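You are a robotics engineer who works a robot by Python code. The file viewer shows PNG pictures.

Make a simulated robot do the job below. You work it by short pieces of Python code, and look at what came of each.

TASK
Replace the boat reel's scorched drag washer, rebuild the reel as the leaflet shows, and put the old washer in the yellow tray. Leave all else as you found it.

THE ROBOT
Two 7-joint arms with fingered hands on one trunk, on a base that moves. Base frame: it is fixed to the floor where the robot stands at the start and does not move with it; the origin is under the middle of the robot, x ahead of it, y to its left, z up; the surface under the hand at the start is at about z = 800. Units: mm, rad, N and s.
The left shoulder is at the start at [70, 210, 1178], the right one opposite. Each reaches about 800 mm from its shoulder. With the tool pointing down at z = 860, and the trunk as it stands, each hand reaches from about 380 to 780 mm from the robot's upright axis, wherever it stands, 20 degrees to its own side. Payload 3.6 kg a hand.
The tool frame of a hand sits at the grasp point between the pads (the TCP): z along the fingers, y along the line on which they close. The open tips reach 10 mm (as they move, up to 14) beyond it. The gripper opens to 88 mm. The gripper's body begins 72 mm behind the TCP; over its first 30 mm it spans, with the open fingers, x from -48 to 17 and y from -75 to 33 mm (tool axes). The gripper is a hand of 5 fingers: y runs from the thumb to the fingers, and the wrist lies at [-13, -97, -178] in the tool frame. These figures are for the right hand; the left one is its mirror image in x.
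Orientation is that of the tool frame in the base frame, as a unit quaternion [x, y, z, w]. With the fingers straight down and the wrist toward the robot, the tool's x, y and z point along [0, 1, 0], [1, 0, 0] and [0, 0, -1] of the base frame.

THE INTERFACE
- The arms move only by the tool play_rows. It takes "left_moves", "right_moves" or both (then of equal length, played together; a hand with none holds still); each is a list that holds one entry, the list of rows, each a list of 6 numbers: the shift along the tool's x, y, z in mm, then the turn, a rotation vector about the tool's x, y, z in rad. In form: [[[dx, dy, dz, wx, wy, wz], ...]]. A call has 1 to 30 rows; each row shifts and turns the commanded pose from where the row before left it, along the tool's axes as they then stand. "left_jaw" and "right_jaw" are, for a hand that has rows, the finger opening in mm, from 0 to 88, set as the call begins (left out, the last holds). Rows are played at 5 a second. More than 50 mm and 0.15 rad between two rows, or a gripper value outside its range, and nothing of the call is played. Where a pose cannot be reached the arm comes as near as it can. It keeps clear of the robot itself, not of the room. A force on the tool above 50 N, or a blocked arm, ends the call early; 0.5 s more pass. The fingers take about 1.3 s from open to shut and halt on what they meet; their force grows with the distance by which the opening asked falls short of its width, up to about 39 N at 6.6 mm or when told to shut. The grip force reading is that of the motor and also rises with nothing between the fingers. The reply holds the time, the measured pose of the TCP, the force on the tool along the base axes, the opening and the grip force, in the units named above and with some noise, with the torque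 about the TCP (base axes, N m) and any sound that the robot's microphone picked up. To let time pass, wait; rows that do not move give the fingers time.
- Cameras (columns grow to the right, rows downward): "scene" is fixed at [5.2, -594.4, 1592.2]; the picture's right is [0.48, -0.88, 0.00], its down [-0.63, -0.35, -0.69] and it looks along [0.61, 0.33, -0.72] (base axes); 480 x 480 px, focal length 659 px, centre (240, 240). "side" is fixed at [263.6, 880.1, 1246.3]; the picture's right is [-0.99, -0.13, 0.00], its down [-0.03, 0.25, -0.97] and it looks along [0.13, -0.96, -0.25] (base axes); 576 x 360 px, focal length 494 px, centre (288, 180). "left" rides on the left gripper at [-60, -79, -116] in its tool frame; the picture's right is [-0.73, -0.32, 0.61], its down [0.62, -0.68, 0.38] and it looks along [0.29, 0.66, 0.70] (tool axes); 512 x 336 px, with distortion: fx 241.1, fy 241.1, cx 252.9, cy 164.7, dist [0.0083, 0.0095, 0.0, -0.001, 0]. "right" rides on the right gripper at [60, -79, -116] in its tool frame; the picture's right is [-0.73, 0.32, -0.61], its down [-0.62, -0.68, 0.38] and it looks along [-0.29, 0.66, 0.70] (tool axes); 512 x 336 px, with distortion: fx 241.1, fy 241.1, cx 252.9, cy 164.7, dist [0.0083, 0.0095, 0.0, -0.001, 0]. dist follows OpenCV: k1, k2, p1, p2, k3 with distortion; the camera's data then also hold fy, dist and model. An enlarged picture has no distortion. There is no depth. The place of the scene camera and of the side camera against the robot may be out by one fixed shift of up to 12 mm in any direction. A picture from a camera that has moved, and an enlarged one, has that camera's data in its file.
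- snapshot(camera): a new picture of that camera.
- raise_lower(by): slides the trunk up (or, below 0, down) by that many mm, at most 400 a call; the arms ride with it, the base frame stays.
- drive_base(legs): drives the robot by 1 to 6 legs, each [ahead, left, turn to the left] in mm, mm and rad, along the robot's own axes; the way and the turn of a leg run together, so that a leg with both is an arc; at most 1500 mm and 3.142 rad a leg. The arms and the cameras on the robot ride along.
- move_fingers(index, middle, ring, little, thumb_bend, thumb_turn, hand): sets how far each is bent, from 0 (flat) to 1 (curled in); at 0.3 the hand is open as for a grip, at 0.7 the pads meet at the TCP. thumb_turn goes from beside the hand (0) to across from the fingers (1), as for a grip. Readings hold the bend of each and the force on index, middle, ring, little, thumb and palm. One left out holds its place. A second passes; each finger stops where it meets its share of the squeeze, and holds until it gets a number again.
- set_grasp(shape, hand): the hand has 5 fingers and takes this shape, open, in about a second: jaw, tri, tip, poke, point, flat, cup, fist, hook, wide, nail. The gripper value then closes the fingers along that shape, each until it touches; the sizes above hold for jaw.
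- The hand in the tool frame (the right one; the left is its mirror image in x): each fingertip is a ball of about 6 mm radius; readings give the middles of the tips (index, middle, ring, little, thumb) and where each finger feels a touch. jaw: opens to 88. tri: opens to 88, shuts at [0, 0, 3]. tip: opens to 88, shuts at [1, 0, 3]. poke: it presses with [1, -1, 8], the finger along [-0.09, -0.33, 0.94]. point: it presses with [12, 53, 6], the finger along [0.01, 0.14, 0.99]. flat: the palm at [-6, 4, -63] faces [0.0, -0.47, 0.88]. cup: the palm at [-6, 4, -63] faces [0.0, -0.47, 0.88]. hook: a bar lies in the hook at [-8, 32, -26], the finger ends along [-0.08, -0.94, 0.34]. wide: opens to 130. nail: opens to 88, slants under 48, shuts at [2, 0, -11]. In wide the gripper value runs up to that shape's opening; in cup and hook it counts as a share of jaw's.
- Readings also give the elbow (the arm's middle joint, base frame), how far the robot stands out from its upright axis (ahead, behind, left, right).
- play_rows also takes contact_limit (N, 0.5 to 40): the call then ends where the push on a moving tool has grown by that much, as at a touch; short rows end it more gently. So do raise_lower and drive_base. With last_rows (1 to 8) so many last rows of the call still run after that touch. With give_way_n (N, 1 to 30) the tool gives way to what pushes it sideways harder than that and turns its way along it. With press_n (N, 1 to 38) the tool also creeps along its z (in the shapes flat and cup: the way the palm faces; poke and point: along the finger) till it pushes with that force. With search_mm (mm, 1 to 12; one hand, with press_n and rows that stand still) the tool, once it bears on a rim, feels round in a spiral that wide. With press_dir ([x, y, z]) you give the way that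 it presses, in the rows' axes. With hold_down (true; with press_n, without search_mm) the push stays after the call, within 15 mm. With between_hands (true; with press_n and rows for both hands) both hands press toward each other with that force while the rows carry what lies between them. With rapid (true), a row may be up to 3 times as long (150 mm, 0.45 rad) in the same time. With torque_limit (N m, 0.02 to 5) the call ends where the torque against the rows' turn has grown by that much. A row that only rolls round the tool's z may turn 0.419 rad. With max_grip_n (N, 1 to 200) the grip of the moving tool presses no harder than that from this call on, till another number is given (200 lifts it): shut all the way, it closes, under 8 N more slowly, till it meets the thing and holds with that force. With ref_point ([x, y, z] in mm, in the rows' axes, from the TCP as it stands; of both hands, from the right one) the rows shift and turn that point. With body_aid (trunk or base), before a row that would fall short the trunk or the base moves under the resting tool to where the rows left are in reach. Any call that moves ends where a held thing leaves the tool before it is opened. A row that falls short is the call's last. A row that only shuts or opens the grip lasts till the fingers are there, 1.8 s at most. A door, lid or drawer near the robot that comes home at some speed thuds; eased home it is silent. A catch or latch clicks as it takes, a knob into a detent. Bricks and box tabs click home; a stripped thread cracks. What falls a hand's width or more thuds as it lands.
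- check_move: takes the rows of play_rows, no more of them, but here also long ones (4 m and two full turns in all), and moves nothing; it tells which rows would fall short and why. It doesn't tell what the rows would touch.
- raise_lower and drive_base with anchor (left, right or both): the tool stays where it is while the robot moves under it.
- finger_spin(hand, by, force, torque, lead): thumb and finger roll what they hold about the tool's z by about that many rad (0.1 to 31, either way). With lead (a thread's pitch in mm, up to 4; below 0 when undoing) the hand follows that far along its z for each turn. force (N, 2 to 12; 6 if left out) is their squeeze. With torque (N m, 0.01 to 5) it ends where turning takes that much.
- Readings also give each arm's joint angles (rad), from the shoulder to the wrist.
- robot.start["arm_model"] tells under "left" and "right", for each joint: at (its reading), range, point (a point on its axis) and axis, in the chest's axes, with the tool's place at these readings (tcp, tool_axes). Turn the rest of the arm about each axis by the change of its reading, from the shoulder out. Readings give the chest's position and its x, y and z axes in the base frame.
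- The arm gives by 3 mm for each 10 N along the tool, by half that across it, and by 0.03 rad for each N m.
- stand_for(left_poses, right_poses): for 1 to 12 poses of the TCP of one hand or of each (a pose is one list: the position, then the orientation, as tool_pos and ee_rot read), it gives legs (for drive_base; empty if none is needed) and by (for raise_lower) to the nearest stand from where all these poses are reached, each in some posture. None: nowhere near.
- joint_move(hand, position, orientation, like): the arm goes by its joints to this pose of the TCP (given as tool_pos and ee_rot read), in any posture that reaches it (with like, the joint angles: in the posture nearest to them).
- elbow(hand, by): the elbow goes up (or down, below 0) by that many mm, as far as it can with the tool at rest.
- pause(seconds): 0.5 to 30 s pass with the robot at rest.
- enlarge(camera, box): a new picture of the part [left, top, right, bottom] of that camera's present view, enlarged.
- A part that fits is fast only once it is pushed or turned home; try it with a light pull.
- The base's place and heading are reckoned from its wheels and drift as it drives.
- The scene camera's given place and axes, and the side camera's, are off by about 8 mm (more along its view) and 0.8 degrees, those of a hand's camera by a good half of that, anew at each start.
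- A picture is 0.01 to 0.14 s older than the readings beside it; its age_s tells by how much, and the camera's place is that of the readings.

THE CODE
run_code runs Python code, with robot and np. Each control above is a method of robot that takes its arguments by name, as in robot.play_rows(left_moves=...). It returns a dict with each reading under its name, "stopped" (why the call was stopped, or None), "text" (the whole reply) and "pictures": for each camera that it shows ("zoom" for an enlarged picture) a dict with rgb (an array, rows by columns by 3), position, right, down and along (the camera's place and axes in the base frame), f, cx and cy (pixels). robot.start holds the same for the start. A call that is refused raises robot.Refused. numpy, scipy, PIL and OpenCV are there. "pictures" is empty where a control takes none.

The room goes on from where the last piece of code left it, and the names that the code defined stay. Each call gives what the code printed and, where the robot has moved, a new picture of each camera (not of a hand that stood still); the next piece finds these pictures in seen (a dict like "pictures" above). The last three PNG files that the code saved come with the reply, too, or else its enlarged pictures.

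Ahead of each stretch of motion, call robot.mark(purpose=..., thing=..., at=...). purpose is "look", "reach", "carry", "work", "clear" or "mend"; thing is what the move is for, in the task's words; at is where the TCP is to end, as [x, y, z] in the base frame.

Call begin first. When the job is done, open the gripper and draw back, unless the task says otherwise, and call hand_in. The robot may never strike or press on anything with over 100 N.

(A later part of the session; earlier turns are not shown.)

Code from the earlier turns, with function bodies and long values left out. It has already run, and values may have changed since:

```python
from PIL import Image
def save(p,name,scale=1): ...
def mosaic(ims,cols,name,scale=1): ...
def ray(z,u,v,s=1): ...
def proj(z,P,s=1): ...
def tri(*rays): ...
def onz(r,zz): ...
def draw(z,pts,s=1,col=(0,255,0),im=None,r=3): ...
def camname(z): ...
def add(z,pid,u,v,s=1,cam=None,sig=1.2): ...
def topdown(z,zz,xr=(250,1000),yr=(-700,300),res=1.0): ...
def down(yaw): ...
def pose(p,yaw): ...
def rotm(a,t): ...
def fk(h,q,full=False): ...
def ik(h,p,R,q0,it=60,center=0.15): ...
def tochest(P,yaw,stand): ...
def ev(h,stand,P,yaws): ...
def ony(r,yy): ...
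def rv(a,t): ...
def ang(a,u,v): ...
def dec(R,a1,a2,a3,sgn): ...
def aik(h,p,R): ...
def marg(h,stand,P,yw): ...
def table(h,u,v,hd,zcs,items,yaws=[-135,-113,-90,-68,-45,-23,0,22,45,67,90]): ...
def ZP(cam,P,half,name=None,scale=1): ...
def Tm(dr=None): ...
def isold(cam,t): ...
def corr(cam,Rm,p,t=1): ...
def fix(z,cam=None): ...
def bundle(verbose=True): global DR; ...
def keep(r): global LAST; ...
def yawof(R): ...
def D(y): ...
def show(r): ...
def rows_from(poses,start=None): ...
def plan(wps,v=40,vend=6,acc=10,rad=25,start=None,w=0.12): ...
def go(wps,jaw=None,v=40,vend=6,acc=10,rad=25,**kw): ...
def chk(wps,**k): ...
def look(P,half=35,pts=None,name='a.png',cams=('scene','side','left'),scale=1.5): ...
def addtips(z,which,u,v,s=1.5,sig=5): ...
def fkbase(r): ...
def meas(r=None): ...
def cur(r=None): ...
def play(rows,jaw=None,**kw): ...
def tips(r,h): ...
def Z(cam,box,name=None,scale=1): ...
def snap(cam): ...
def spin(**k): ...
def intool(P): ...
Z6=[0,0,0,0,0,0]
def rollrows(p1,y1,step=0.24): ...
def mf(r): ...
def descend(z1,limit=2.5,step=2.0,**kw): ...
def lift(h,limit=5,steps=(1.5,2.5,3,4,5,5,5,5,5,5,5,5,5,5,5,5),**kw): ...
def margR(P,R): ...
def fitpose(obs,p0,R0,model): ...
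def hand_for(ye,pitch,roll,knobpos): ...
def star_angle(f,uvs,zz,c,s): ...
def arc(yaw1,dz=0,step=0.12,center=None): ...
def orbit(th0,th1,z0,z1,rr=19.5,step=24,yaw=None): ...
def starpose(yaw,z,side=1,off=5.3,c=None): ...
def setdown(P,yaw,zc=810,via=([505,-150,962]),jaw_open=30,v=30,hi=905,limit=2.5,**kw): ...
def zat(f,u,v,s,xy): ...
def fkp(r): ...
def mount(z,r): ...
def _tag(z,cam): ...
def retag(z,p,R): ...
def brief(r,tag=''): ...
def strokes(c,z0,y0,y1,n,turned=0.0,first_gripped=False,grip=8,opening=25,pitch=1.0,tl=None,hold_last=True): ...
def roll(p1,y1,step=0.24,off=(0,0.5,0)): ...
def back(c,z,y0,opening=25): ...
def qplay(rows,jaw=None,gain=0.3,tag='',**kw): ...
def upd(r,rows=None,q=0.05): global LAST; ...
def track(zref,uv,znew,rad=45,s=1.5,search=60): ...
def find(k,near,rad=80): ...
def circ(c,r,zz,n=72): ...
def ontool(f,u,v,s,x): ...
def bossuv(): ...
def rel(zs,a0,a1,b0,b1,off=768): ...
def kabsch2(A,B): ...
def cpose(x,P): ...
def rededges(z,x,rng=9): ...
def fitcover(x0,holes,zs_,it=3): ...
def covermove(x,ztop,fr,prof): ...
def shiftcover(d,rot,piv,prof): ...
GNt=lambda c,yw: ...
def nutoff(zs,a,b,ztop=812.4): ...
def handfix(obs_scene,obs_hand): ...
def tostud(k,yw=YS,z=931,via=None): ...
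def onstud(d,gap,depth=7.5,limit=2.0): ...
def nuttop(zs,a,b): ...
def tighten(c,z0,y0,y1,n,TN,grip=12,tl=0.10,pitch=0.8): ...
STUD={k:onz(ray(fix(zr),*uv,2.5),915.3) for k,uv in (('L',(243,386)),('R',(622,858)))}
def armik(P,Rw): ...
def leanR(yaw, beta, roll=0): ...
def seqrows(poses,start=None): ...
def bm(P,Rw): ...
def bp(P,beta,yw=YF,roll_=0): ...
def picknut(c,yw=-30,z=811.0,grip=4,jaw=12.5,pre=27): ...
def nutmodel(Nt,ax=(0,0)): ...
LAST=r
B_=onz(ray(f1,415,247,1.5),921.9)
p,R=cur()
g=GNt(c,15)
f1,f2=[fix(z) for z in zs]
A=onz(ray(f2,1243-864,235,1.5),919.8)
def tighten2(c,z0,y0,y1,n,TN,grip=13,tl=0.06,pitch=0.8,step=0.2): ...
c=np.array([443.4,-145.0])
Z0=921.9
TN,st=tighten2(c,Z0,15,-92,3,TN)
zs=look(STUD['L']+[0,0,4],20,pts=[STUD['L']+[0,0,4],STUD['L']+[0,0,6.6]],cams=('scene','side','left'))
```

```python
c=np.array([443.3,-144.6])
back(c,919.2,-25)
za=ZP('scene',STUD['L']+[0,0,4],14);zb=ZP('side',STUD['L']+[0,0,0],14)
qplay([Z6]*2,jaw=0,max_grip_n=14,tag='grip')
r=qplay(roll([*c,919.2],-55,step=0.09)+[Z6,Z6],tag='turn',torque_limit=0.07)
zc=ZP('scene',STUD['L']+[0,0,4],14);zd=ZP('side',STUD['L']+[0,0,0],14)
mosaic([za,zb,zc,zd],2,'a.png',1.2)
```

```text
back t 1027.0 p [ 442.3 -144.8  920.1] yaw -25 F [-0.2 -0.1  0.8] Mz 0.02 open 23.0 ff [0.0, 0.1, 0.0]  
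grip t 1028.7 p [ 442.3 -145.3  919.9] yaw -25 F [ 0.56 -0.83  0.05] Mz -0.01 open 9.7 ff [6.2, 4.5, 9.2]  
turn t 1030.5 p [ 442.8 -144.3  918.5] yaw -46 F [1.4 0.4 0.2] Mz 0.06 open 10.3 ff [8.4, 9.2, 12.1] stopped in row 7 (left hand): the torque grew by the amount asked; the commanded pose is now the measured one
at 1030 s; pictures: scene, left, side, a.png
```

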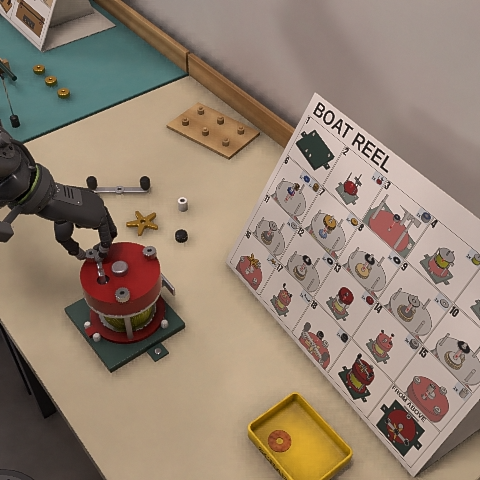

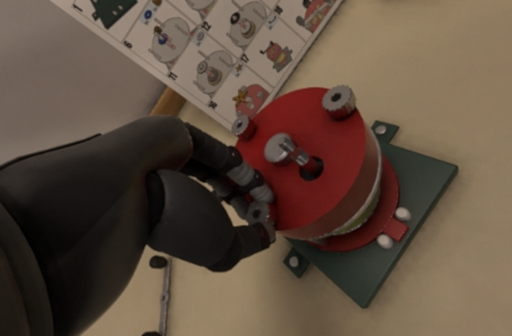

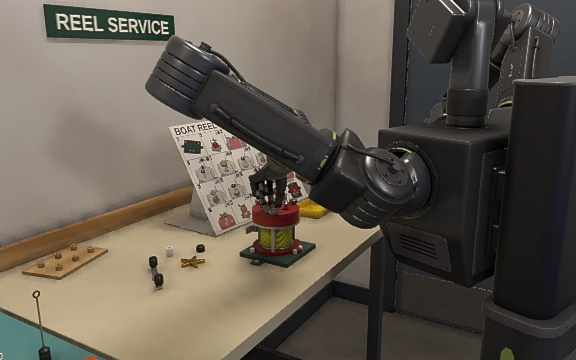

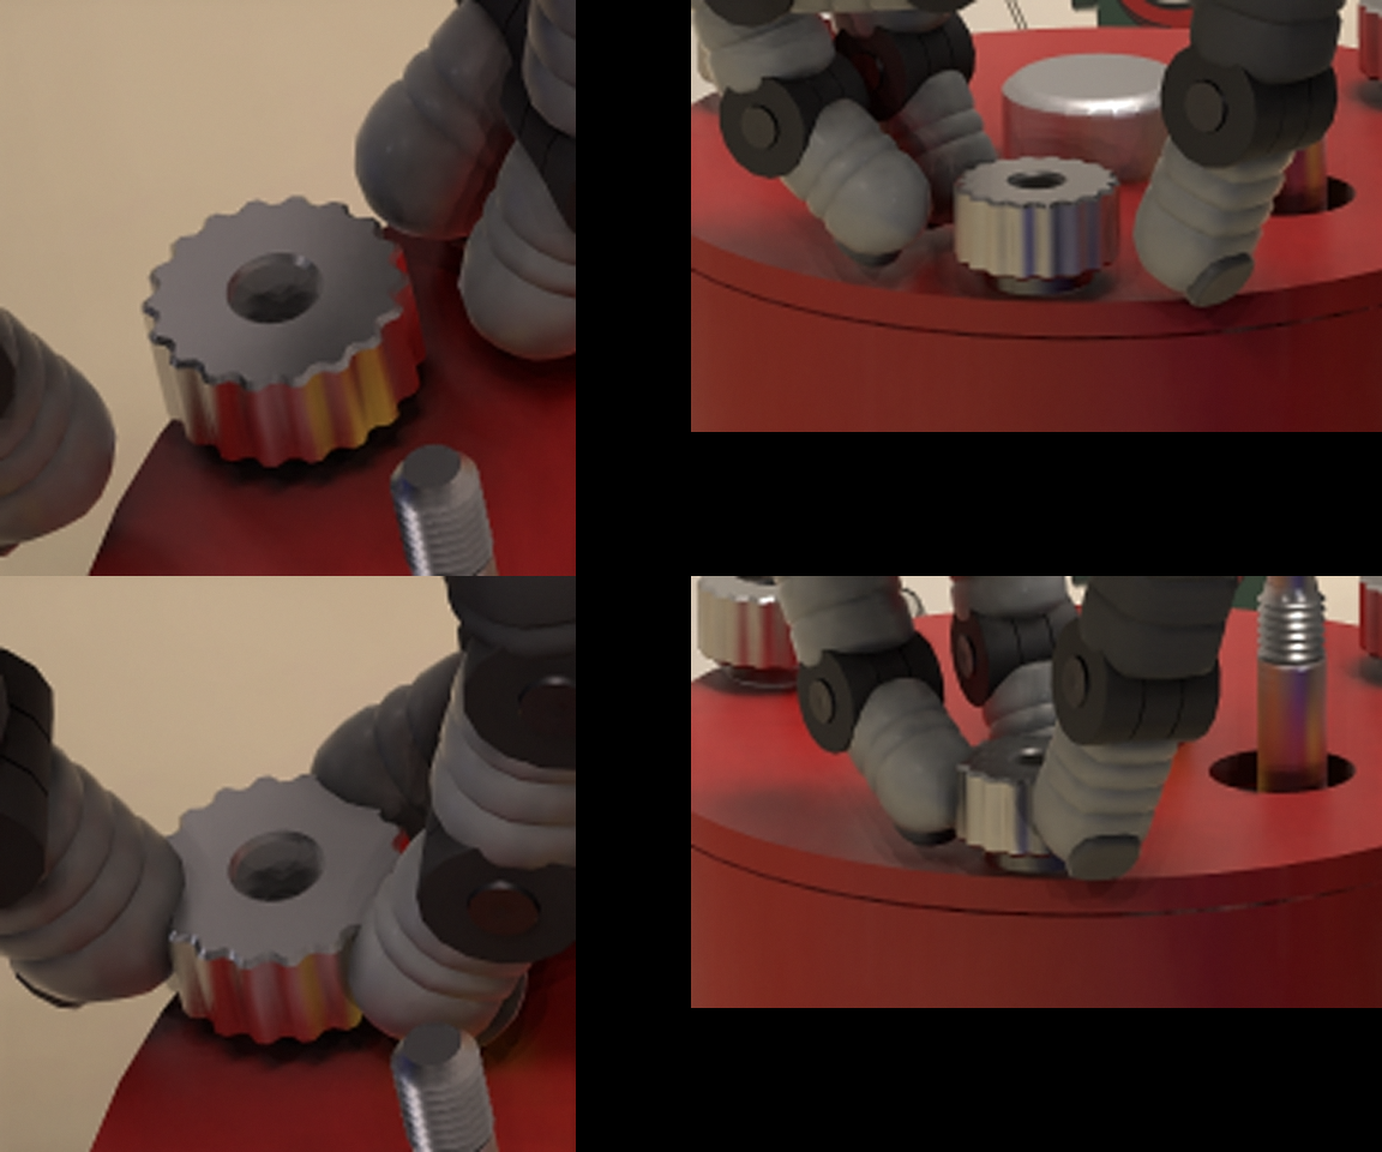

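```python
print(LAST['left_fingertips'],LAST.get('left_touch'))
p,R=cur()
r=qplay([[0,0,0,0,0,np.radians(3)]]*3+[Z6]*3,tag='turn',gain=0)
print(r['left_fingertips'],r.get('left_touch'),r['left_moment'])
ze=ZP('scene',STUD['L']+[0,0,4],14)
mosaic([za,zc,ze],3,'a.png',1.2)
```

```text
[[-9.4, 10.9, 4.2], [8.2, 9.8, 3.0], [21.0, -4.0, -54.5], [30.7, -4.2, -58.7], [1.3, -11.3, 0.9]] [[-7.5, 8.1, 4.5], [5.1, 7.9, 3.6], None, None, [0.2, -7.0, 2.2]]
turn t 1031.8 p [ 443.1 -143.5  918.7] yaw -55 F [ 1.72  0.73 -0.1 ] Mz 0.07 open 10.1 ff [10.2, 11.2, 12.1]  
[[-7.1, 11.9, 4.2], [8.2, 9.8, 3.0], [21.0, -4.0, -54.5], [30.7, -4.2, -58.7], [-0.5, -10.6, 2.9]] [[-6.3, 9.3, 4.3], [4.5, 7.9, 4.3], None, None, [-0.1, -7.1, 2.3]] [-0.01, 0.0, 0.07]
at 1032 s; pictures: scene, left, side, a.png
```

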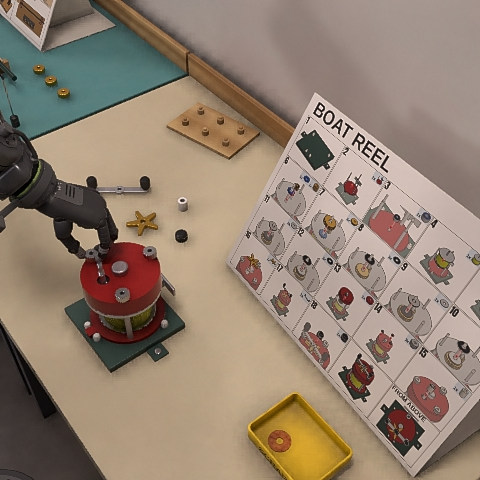

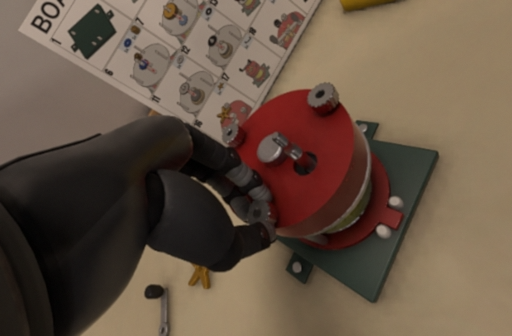

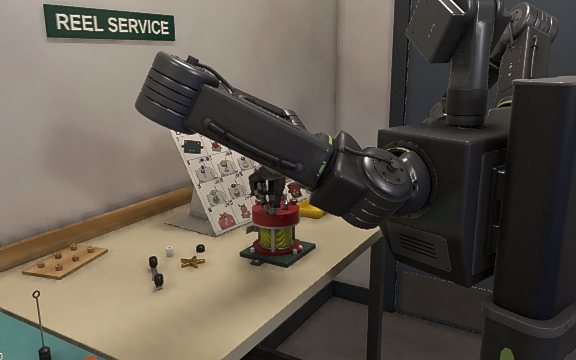

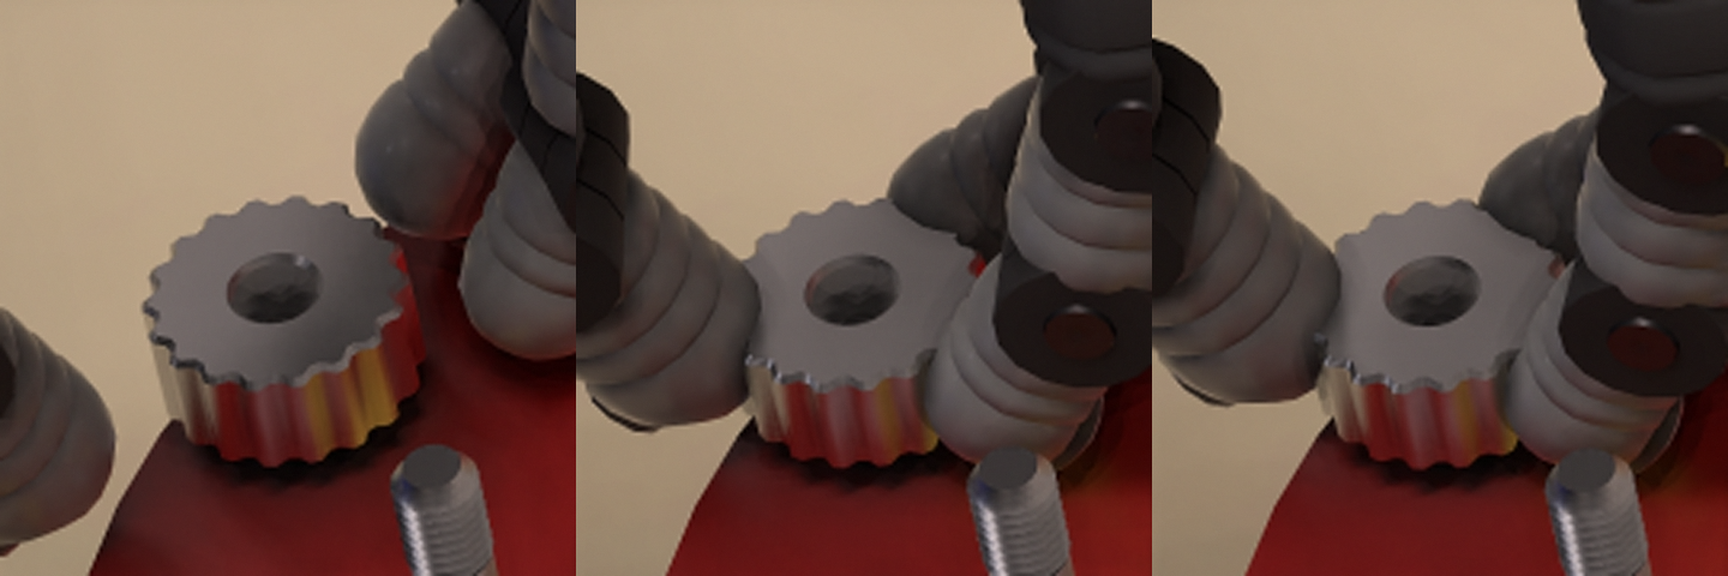

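```python
p,R=cur()
robot.mark(purpose='clear',thing='left thumb nut',at=[470,-130,950])
r=qplay([Z6,Z6],jaw=26,tag='open')
r=go([([p[0],p[1]+1,940],R),([490,-125,952],-50)],v=24,acc=7,vend=6,rad=14)
r=robot.set_grasp(shape='tip',hand='left');upd(r,[])
SH=np.array([418.6,-180.3])
zs=[ZP(cm,[*SH,922],26) for cm in ('scene','side','left')]
pts=np.vstack([circ(SH,8.5,908.2,30),[[*SH,944.3]]])
ims=[draw(fix(z),pts,s_,(0,255,0),r=1.5) for z,s_ in zip(zs,(2,2.4,2))]
Image.fromarray(ims[0]).save('a.png');Image.fromarray(ims[1]).save('b.png');Image.fromarray(ims[2]).save('c.png')
```

```text
open t 1034.1 p [ 442.6 -143.5  918.9] yaw -55 F [ 0.6  -0.02 -0.11] Mz 0.01 open 25.7 ff [0.1, 0.0, 0.0]  
t 1035.8 stop: None | p [ 489.8 -125.1  951.6] yaw -50.0 tilt [-0.19  0.18] F [-0.1, 0.4, 0.0] M [-0.01, 0.01, 0.02] open 25.7 grip 0.0 ff [0.1, 0.1, 0.0, 0.1, 0.0, 0.1]
   tips [[-8.7, 18.8, 2.8], [7.7, 19.0, 2.8], [20.5, -5.5, -47.1], [29.9, -6.7, -52.3], [0.1, -18.5, 2.7]] q [2.421, 0.998, -2.19, 2.368, 1.339, -1.115, 1.286] chest z 1049.8
   * left joints allow a turn about the tool's z of: [2.269, -1.745]
   est [ 489.94 -125.03  951.88]
at 1037 s; pictures: scene, left, side, a.png, b.png, c.png
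```

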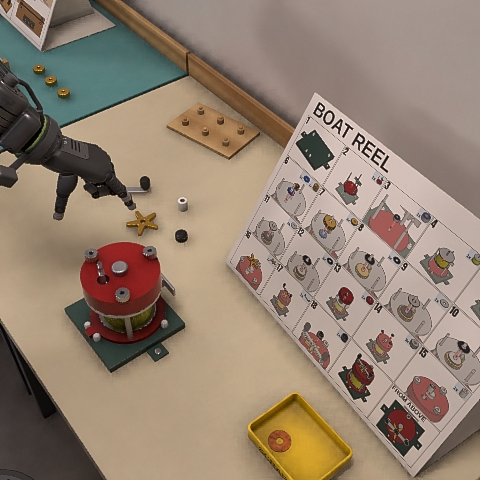

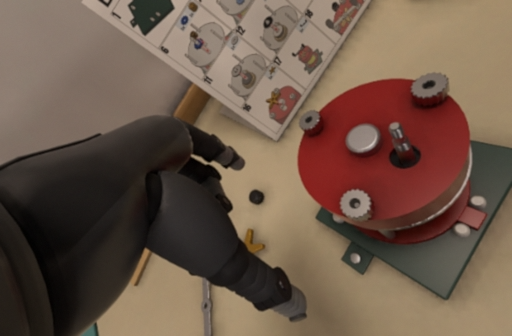

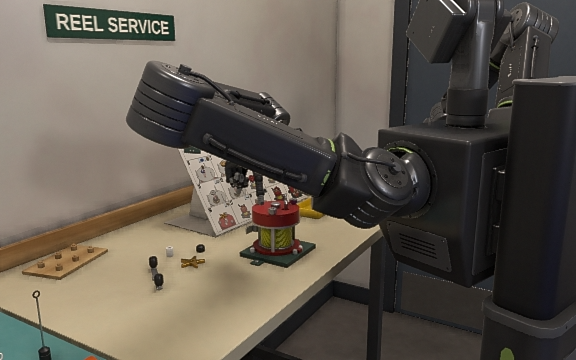

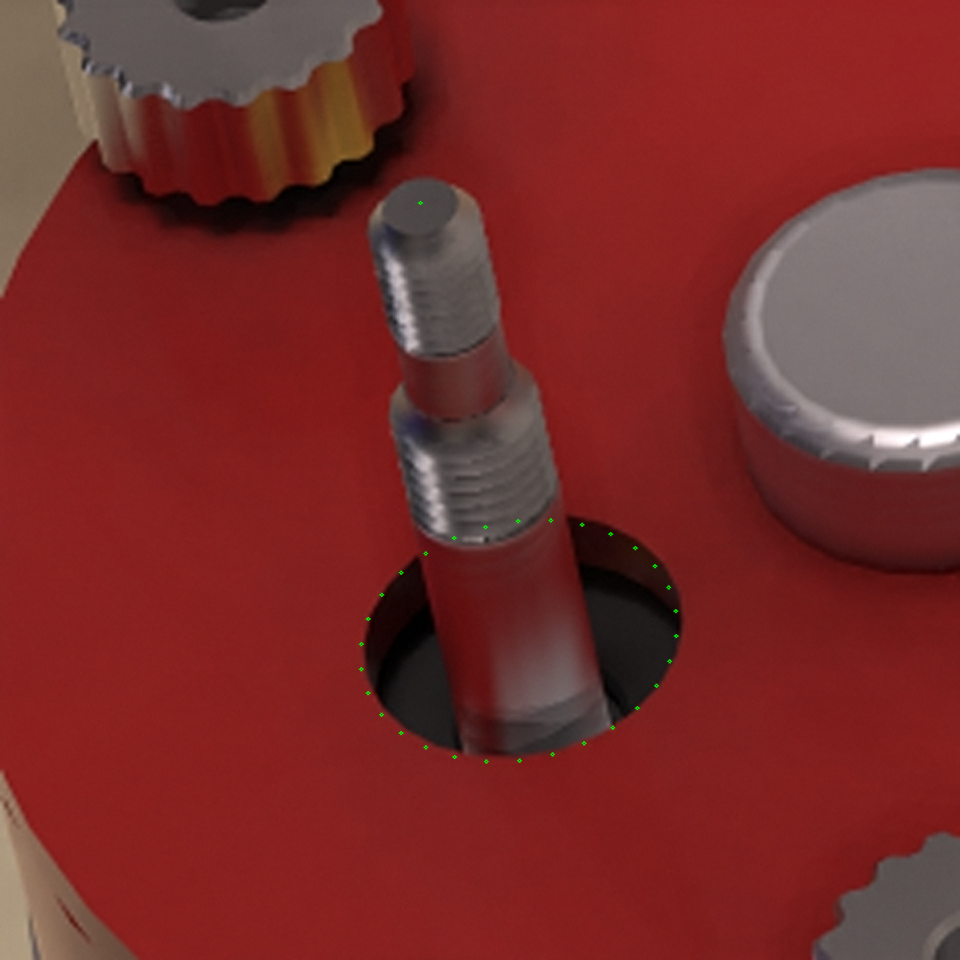

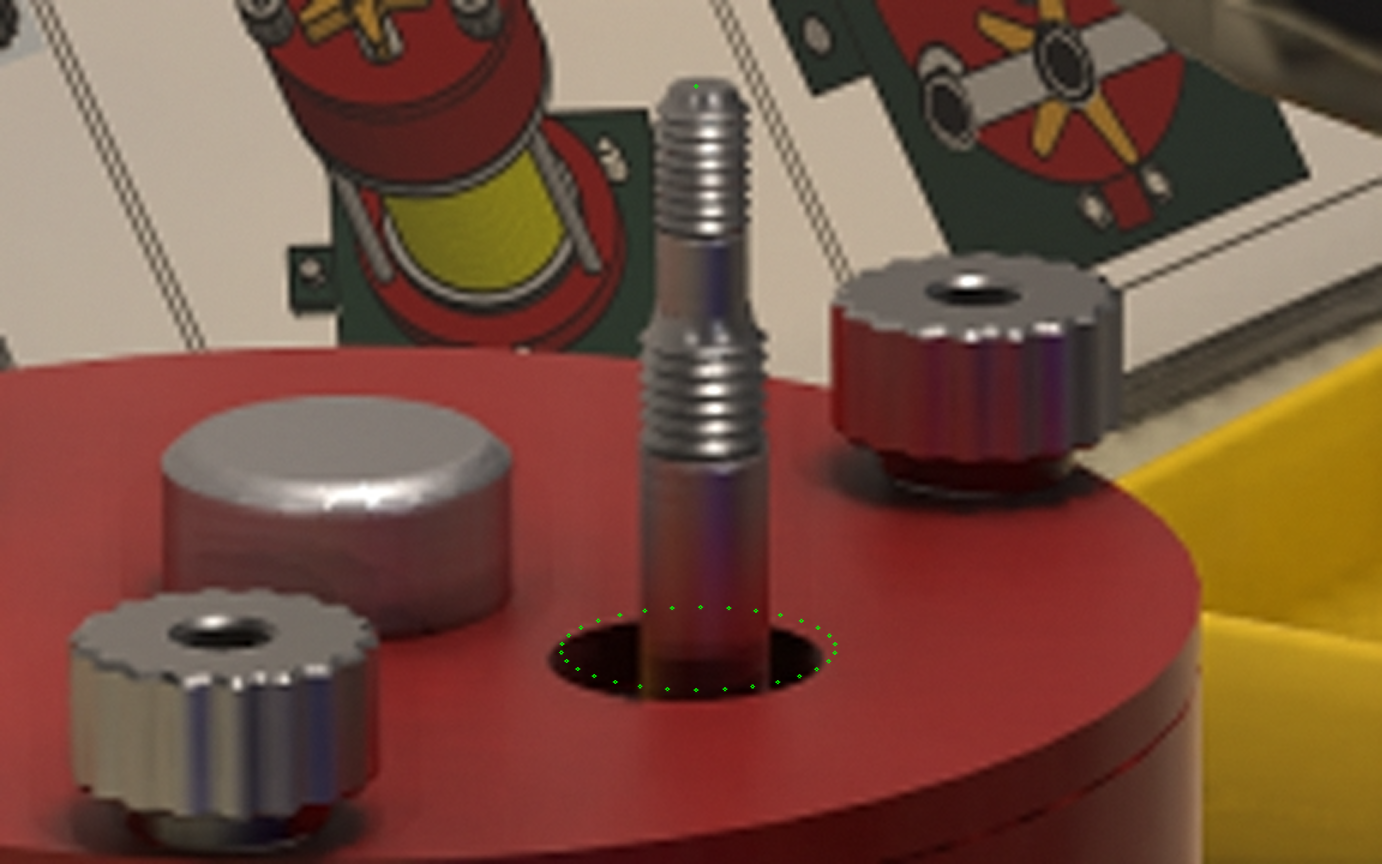

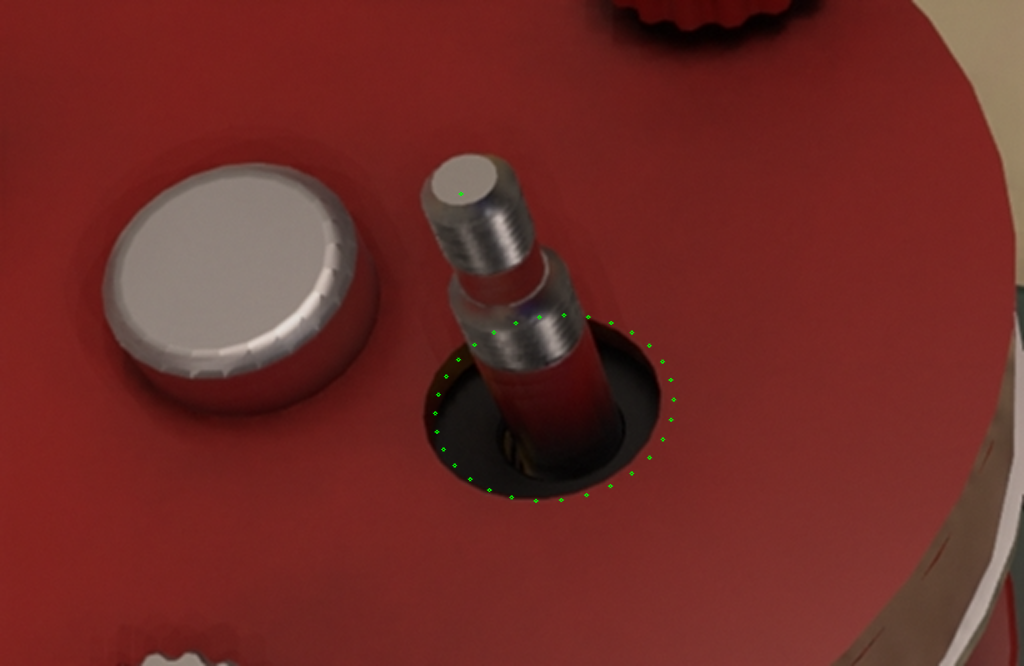

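```python
f0,f1,f2=[fix(z) for z in zs]
ST,e=tri(ray(f0,420,207,2),ray(f1,702,83,2.4));print('shaft top',ST,e)
HC,e=tri(ray(f0,523,636,2),ray(f1,686,659,2.4));print('hole',HC,e)
SH=ST[:2].copy()
a=ZP('scene',[678.3,-143.5,812],18);b=ZP('side',[678.3,-143.5,812],18)
mosaic([a,b],2,'a.png',1.6)
```

```text
shaft top [ 418.25 -180.56  944.45] [0.02, 0.02]
hole [ 419.31 -179.97  907.59] [0.02, 0.02]
at 1039 s; pictures: a.png
```

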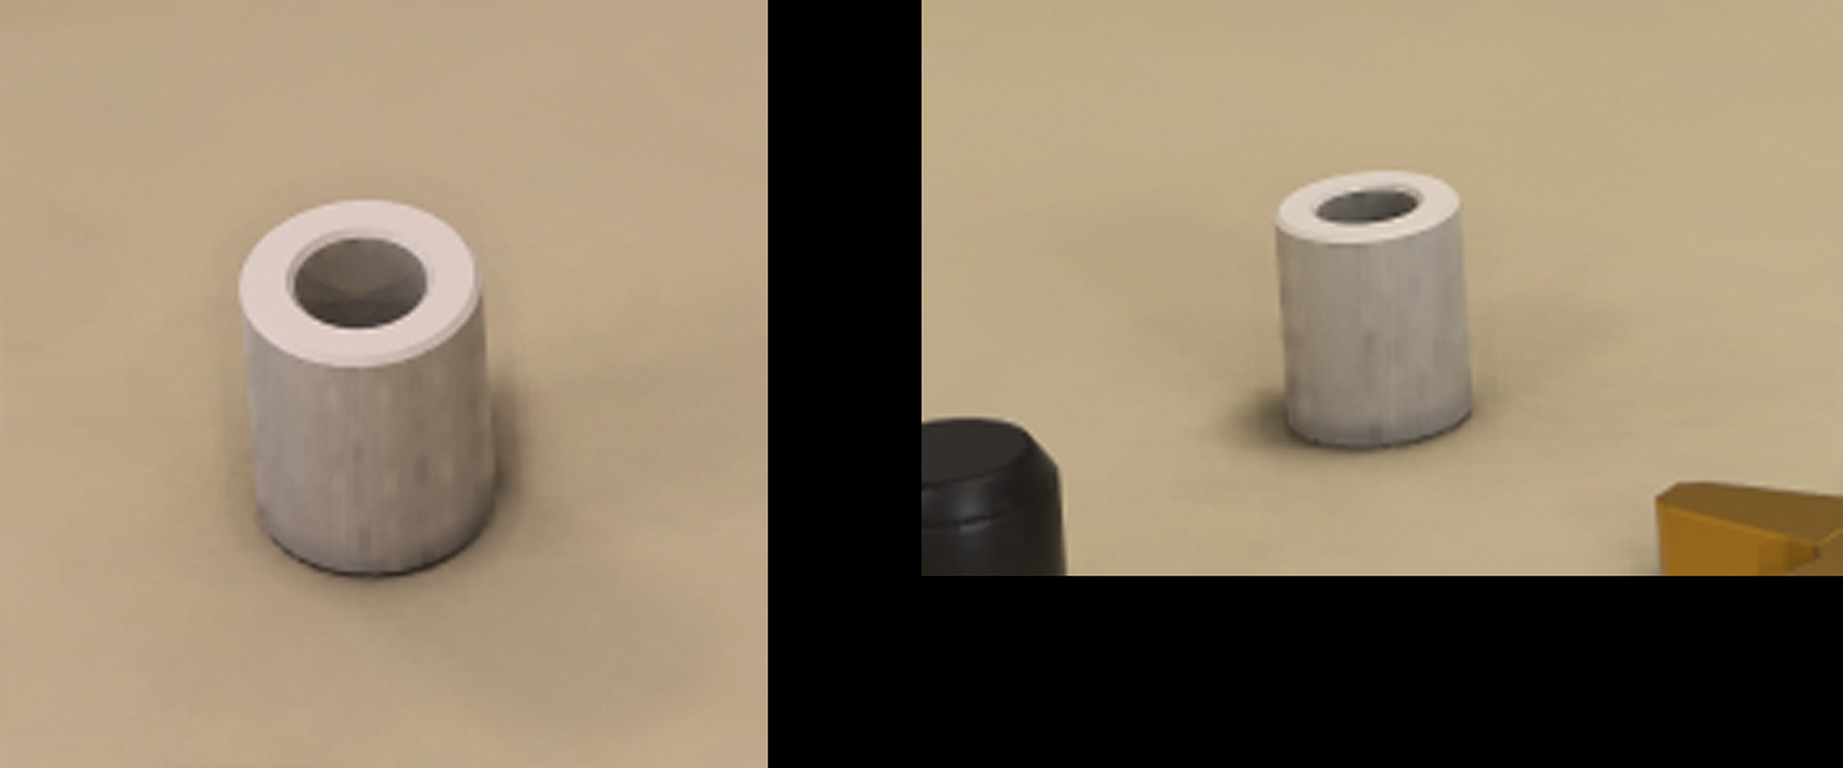

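```python
fa,fb=fix(a),fix(b)
SL,e=tri(ray(fa,360,280,1.6),ray(fb,1368-921.6,205,1.6));print(SL,e)
print('OD',np.linalg.norm(onz(ray(fa,239,288,1.6),821)-onz(ray(fa,483,276,1.6),821)),'bore',np.linalg.norm(onz(ray(fa,293,284,1.6),821)-onz(ray(fa,427,279,1.6),821)))
print('hole',np.linalg.norm(onz(ray(f0,364,655,2),907.6)-onz(ray(f0,682,620,2),907.6)),'shaft',np.linalg.norm(onz(ray(f0,432,620,2),910)-onz(ray(f0,579,592,2),910)))
TB=np.array([-0.3,-0.3,2.7])
robot.mark(purpose='reach',thing='spacer sleeve',at=[*SL[:2],820])
g=(SL-D(-50).apply(TB))[:2]
r=go([([640,-140,905],-50),([*g,870],-50),([*g,834],-50)],jaw=27,v=36,acc=8,vend=4,rad=25,max_grip_n=4.5)
zs=look(SL,24,cams=('scene','side','left'))
```

```text
[ 678.28 -141.8   819.98] [0.04, 0.04]
OD 16.071145195819263 bore 8.824329253171108
hole 17.09979877040594 shaft 7.9427215553516595
t 1041.7 stop: None | p [ 678.3 -142.3  834.9] yaw -50.0 tilt [-0.07 -0.15] F [-0.6, -0.1, -0.6] M [0.01, 0.01, -0.01] open 27.6 grip 0.0 ff [0.1, 0.0, 0.0, 0.1, 0.0, 0.1]
   tips [[-0.1, 19.9, 3.0], [6.9, -2.9, -40.5], [20.5, -5.5, -47.1], [30.3, -7.1, -52.2], [0.4, -19.3, 1.7]] q [1.911, 1.03, -2.135, 1.74, 1.241, -0.75, 0.784] chest z 1048.7
   * left joints allow a turn about the tool's z of: [1.571, -1.745]
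   est [ 678.52 -142.05  834.42]
at 1042 s; pictures: scene, left, side, a.png
```

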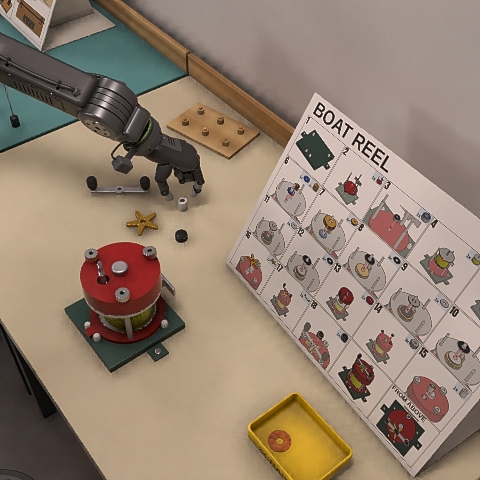

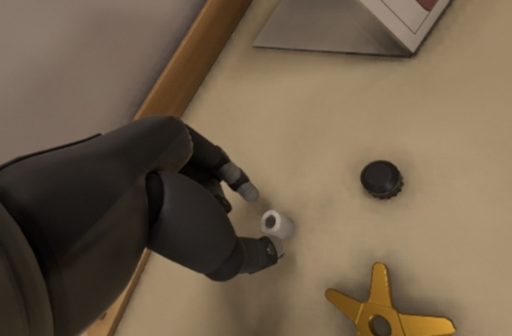

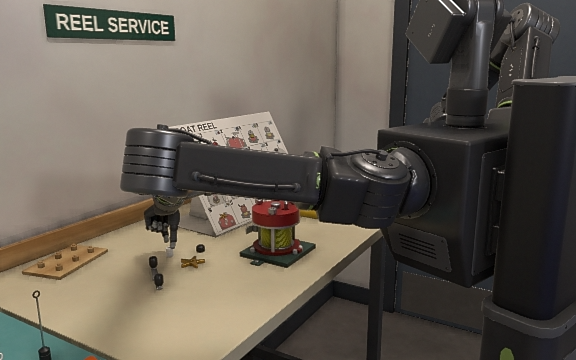

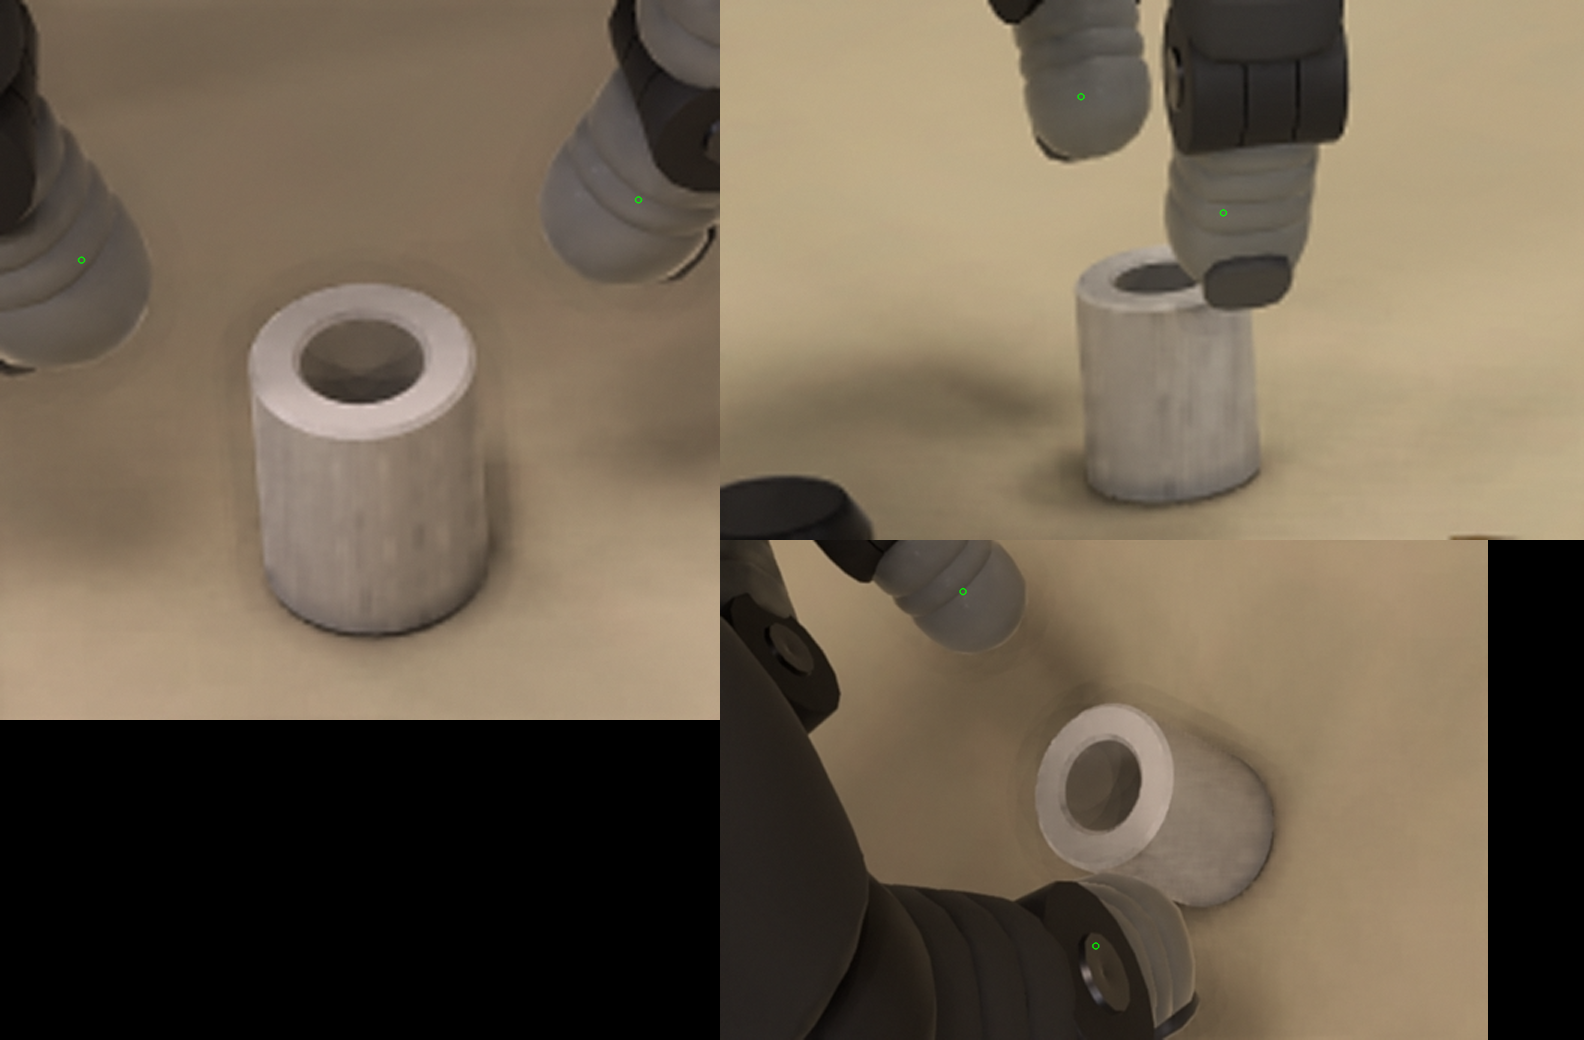

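```python
f0,f1,f2=[fix(z) for z in zs]
I,e1=tri(ray(f0,619,204,1.5),ray(f1,1088-720,98,1.5));T,e2=tri(ray(f0,60,275,1.5),ray(f1,1238-720,215,1.5))
print(I,e1,intool(I));print(T,e2,intool(T));M=(I+T)/2;print('mid',M)
N2=onz(ray(f2,1103-720,784-540,1.5),820);print(N2,intool(N2),'cam d in tool',cur()[1].inv().apply(SL-M))
p,R=cur();dt=0.5*(R.inv().apply(SL-M)+intool(N2)-TB);dt[2]=0;print(dt);d=R.apply(dt)
h=M[2]-815.8
qplay(rows_from([(p+d*s-[0,0,h*t],R) for s,t in ((0.4,0.12),(0.8,0.33),(1,0.56),(1,0.78),(1,0.93),(1,1))]),jaw=23,gain=0,tag='down')
zs=look(SL-[0,0,3],22,cams=('scene','side','left'))
```

```text
[ 690.11 -156.48  831.64] [0.08, 0.08] [-0.39 18.5   2.79]
[ 664.64 -126.42  832.69] [0.18, 0.18] [ -0.59 -20.9    1.71]
mid [ 677.37 -141.45  832.16]
[ 678.13 -142.13  820.  ] [-0.34 -0.19 14.42] cam d in tool [ 0.48  0.85 12.18]
[0.22 0.48 0.  ]
down t 1043.3 p [ 678.7 -142.6  817.7] yaw -50 F [0.  0.3 0.7] Mz -0.05 open 22.7 ff [0.0, 0.1, 0.1]
at 1043 s; pictures: scene, left, side, a.png
```

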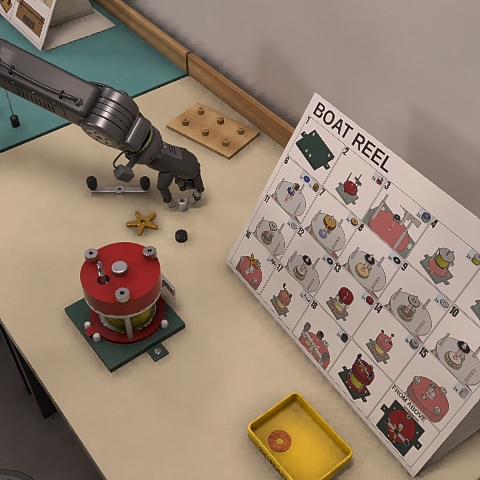

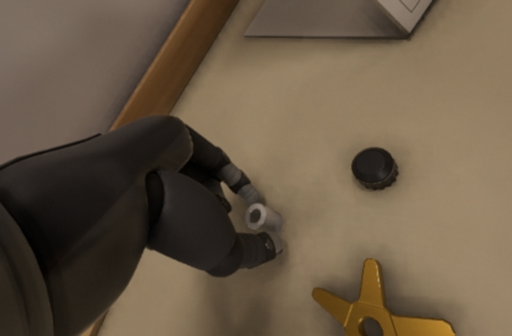

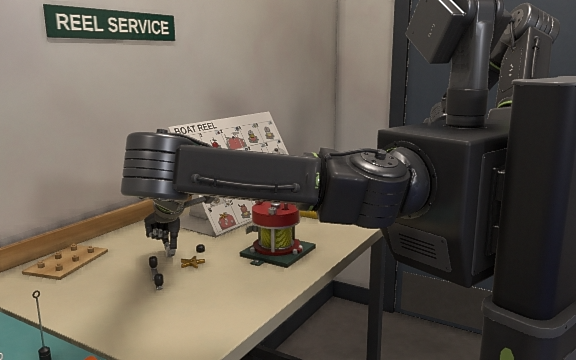

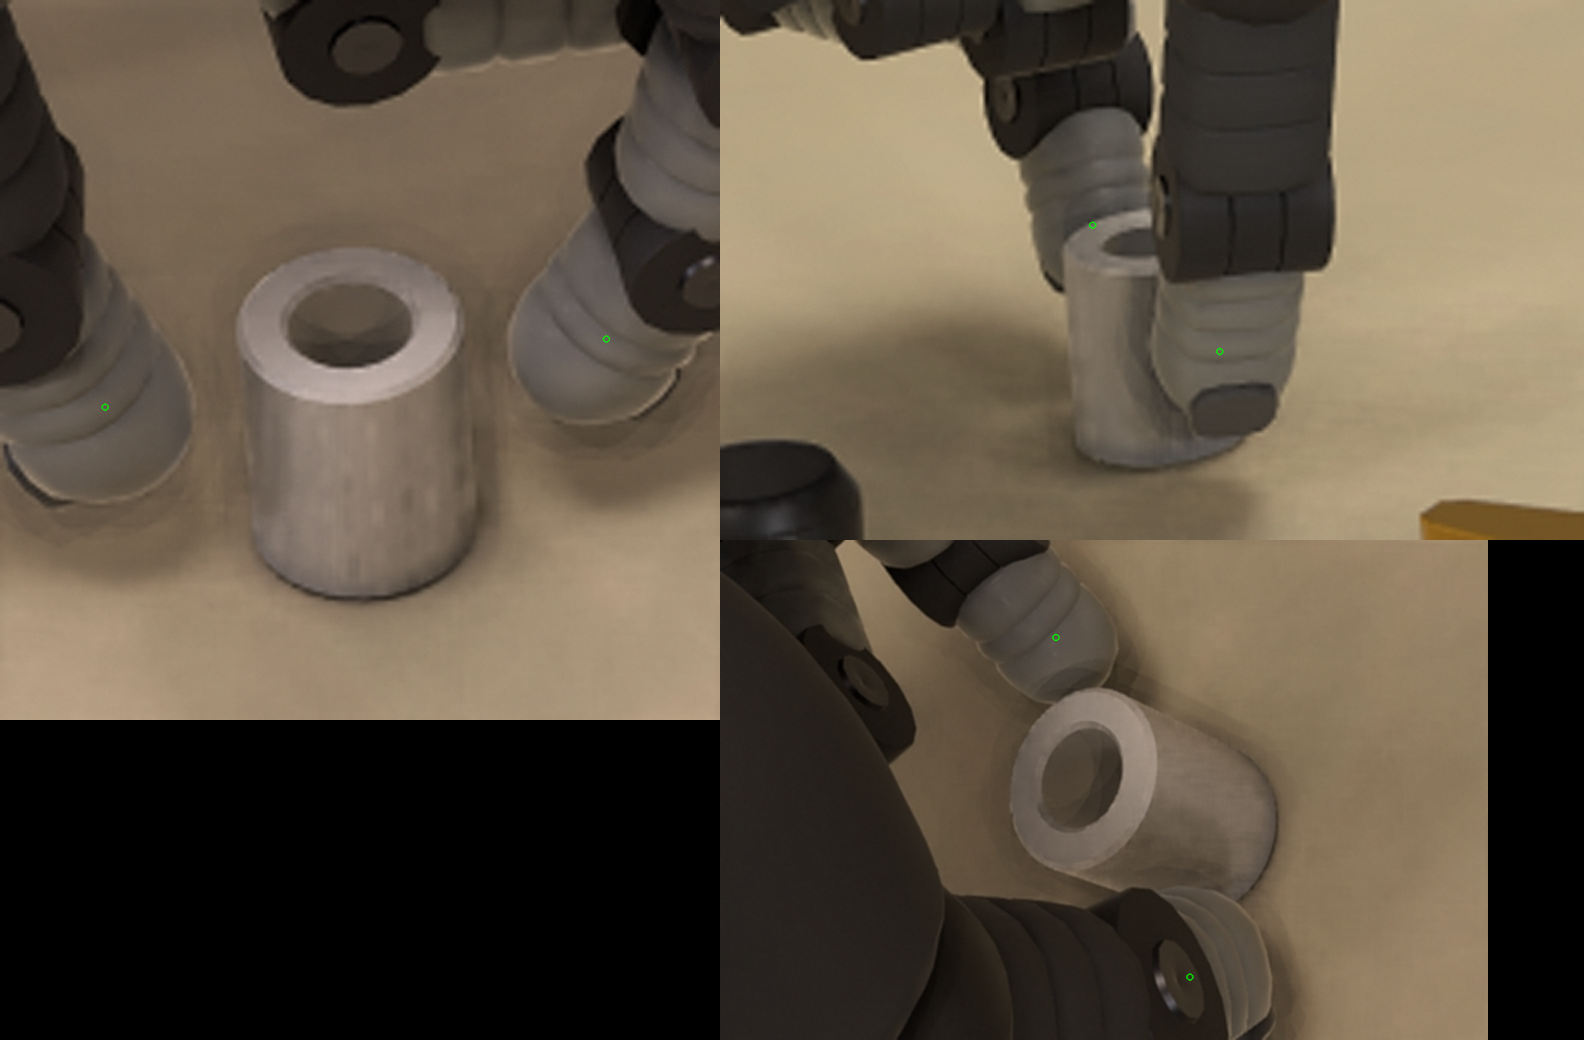

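```python
r=play([Z6]*7,jaw=7.5,max_grip_n=4.8);print(r.get('left_touch'))
z0=ZP('left',cur()[0]+[0,0,-5],24)
YV=-35;g=(np.r_[SH,0]-D(YV).apply([-0.2,0.2,0]))[:2]
robot.mark(purpose='carry',thing='spacer sleeve',at=[*g,921])
p,R=cur()
if min(r['left_finger forces'][0],r['left_finger forces'][4])>1.9:
    r=go([([p[0],p[1],842],R),([630,-146,848],-48),([590,-152,858],-46)],v=16,acc=4,vend=6,rad=14);print(r.get('left_touch'))
    z1=ZP('left',cur()[0]+[0,0,-5],24);mosaic([z0,z1],2,'b.png',1.3)
    if r['stopped'] is None and min(r['left_finger forces'][0],r['left_finger forces'][4])>1.9:
        r=go([([555,-160,915],-44),([515,-168,962],-40),([460,-176,976],-37),([*g,976],YV),([*g,966],YV)],v=14,acc=3,vend=2.5,rad=22);print(r.get('left_touch'))
        zs=look(np.r_[SH,953],22,pts=[ST,ST+[0,0,22]],cams=('scene','side','left'))
```

```text
t 1045.7 stop: None | p [ 678.6 -142.4  817.7] yaw -49.9 tilt [ 0.08 -0.22] F [0.5, -0.7, -0.3] M [-0.01, -0.01, -0.03] open 7.3 grip 2.5 ff [4.4, 0.1, 0.1, 0.0, 4.4, 0.0]
   tips [[-0.1, 12.1, 3.3], [6.6, -2.9, -46.2], [20.8, -4.1, -52.7], [30.6, -5.6, -56.0], [0.1, -10.6, 3.0]] q [1.869, 1.025, -2.138, 1.731, 1.199, -0.721, 0.812] chest z 1048.7
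   * left_mean force: [-0.07, -0.02, 0.14]
   * left_touch: [[0.4, 8.1, 4.0], -, -, -, [0.7, -7.0, 2.6]]
   * right_mean force: [0.12, -0.03, 0.02]
   * left joints allow a turn about the tool's z of: [1.571, -1.745]
   est [ 678.91 -142.3   817.98]
[[0.4, 8.1, 4.0], None, None, None, [0.7, -7.0, 2.6]]
t 1048.4 stop: None | p [ 588.8 -151.7  858.8] yaw -46.3 tilt [0.06 0.15] F [-0.2, 0.2, -0.7] M [0.01, 0.01, -0.02] open 10.4 grip 5.1 ff [5.4, 0.0, 0.0, 0.0, 5.3, 0.1]
   tips [[-0.7, 11.7, 3.0], [7.4, -3.3, -46.6], [21.5, -4.0, -52.2], [31.6, -5.1, -57.7], [0.5, -12.1, 3.6]] q [1.972, 1.019, -2.094, 2.063, 1.059, -0.993, 1.182] chest z 1048.4
   * left_touch: [[-0.9, 8.4, 3.5], -, -, -, [-0.8, -7.5, 3.2]]
   * left joints allow a turn about the tool's z of: [1.92, -1.571]
   est [ 589.59 -151.9   858.27]
[[-0.9, 8.4, 3.5], None, None, None, [-0.8, -7.5, 3.2]]
t 1053.1 stop: None | p [ 418.5 -179.5  964.8] yaw -35.2 tilt [-0.1  -0.05] F [0.4, -1.1, -1.3] M [0.01, -0.02, -0.03] open 9.3 grip 4.3 ff [5.3, 0.0, 0.0, 0.0, 5.4, 0.0]
   tips [[-0.7, 11.7, 3.0], [7.6, -3.3, -48.6], [21.5, -4.0, -52.2], [31.6, -5.1, -57.7], [0.5, -12.1, 3.6]] q [2.452, 0.552, -2.1, 2.311, 1.468, -1.222, 1.84] chest z 1048.7
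   * left_touch: [[-1.0, 9.0, 3.8], -, -, -, [0.3, -7.3, 3.2]]
   * left joints allow a turn about the tool's z of: [2.618, -1.571]
   est [ 418.34 -179.9   965.42]
[[-1.0, 9.0, 3.8], None, None, None, [0.3, -7.3, 3.2]]
at 1053 s; pictures: scene, left, side, b.png, a.png
```

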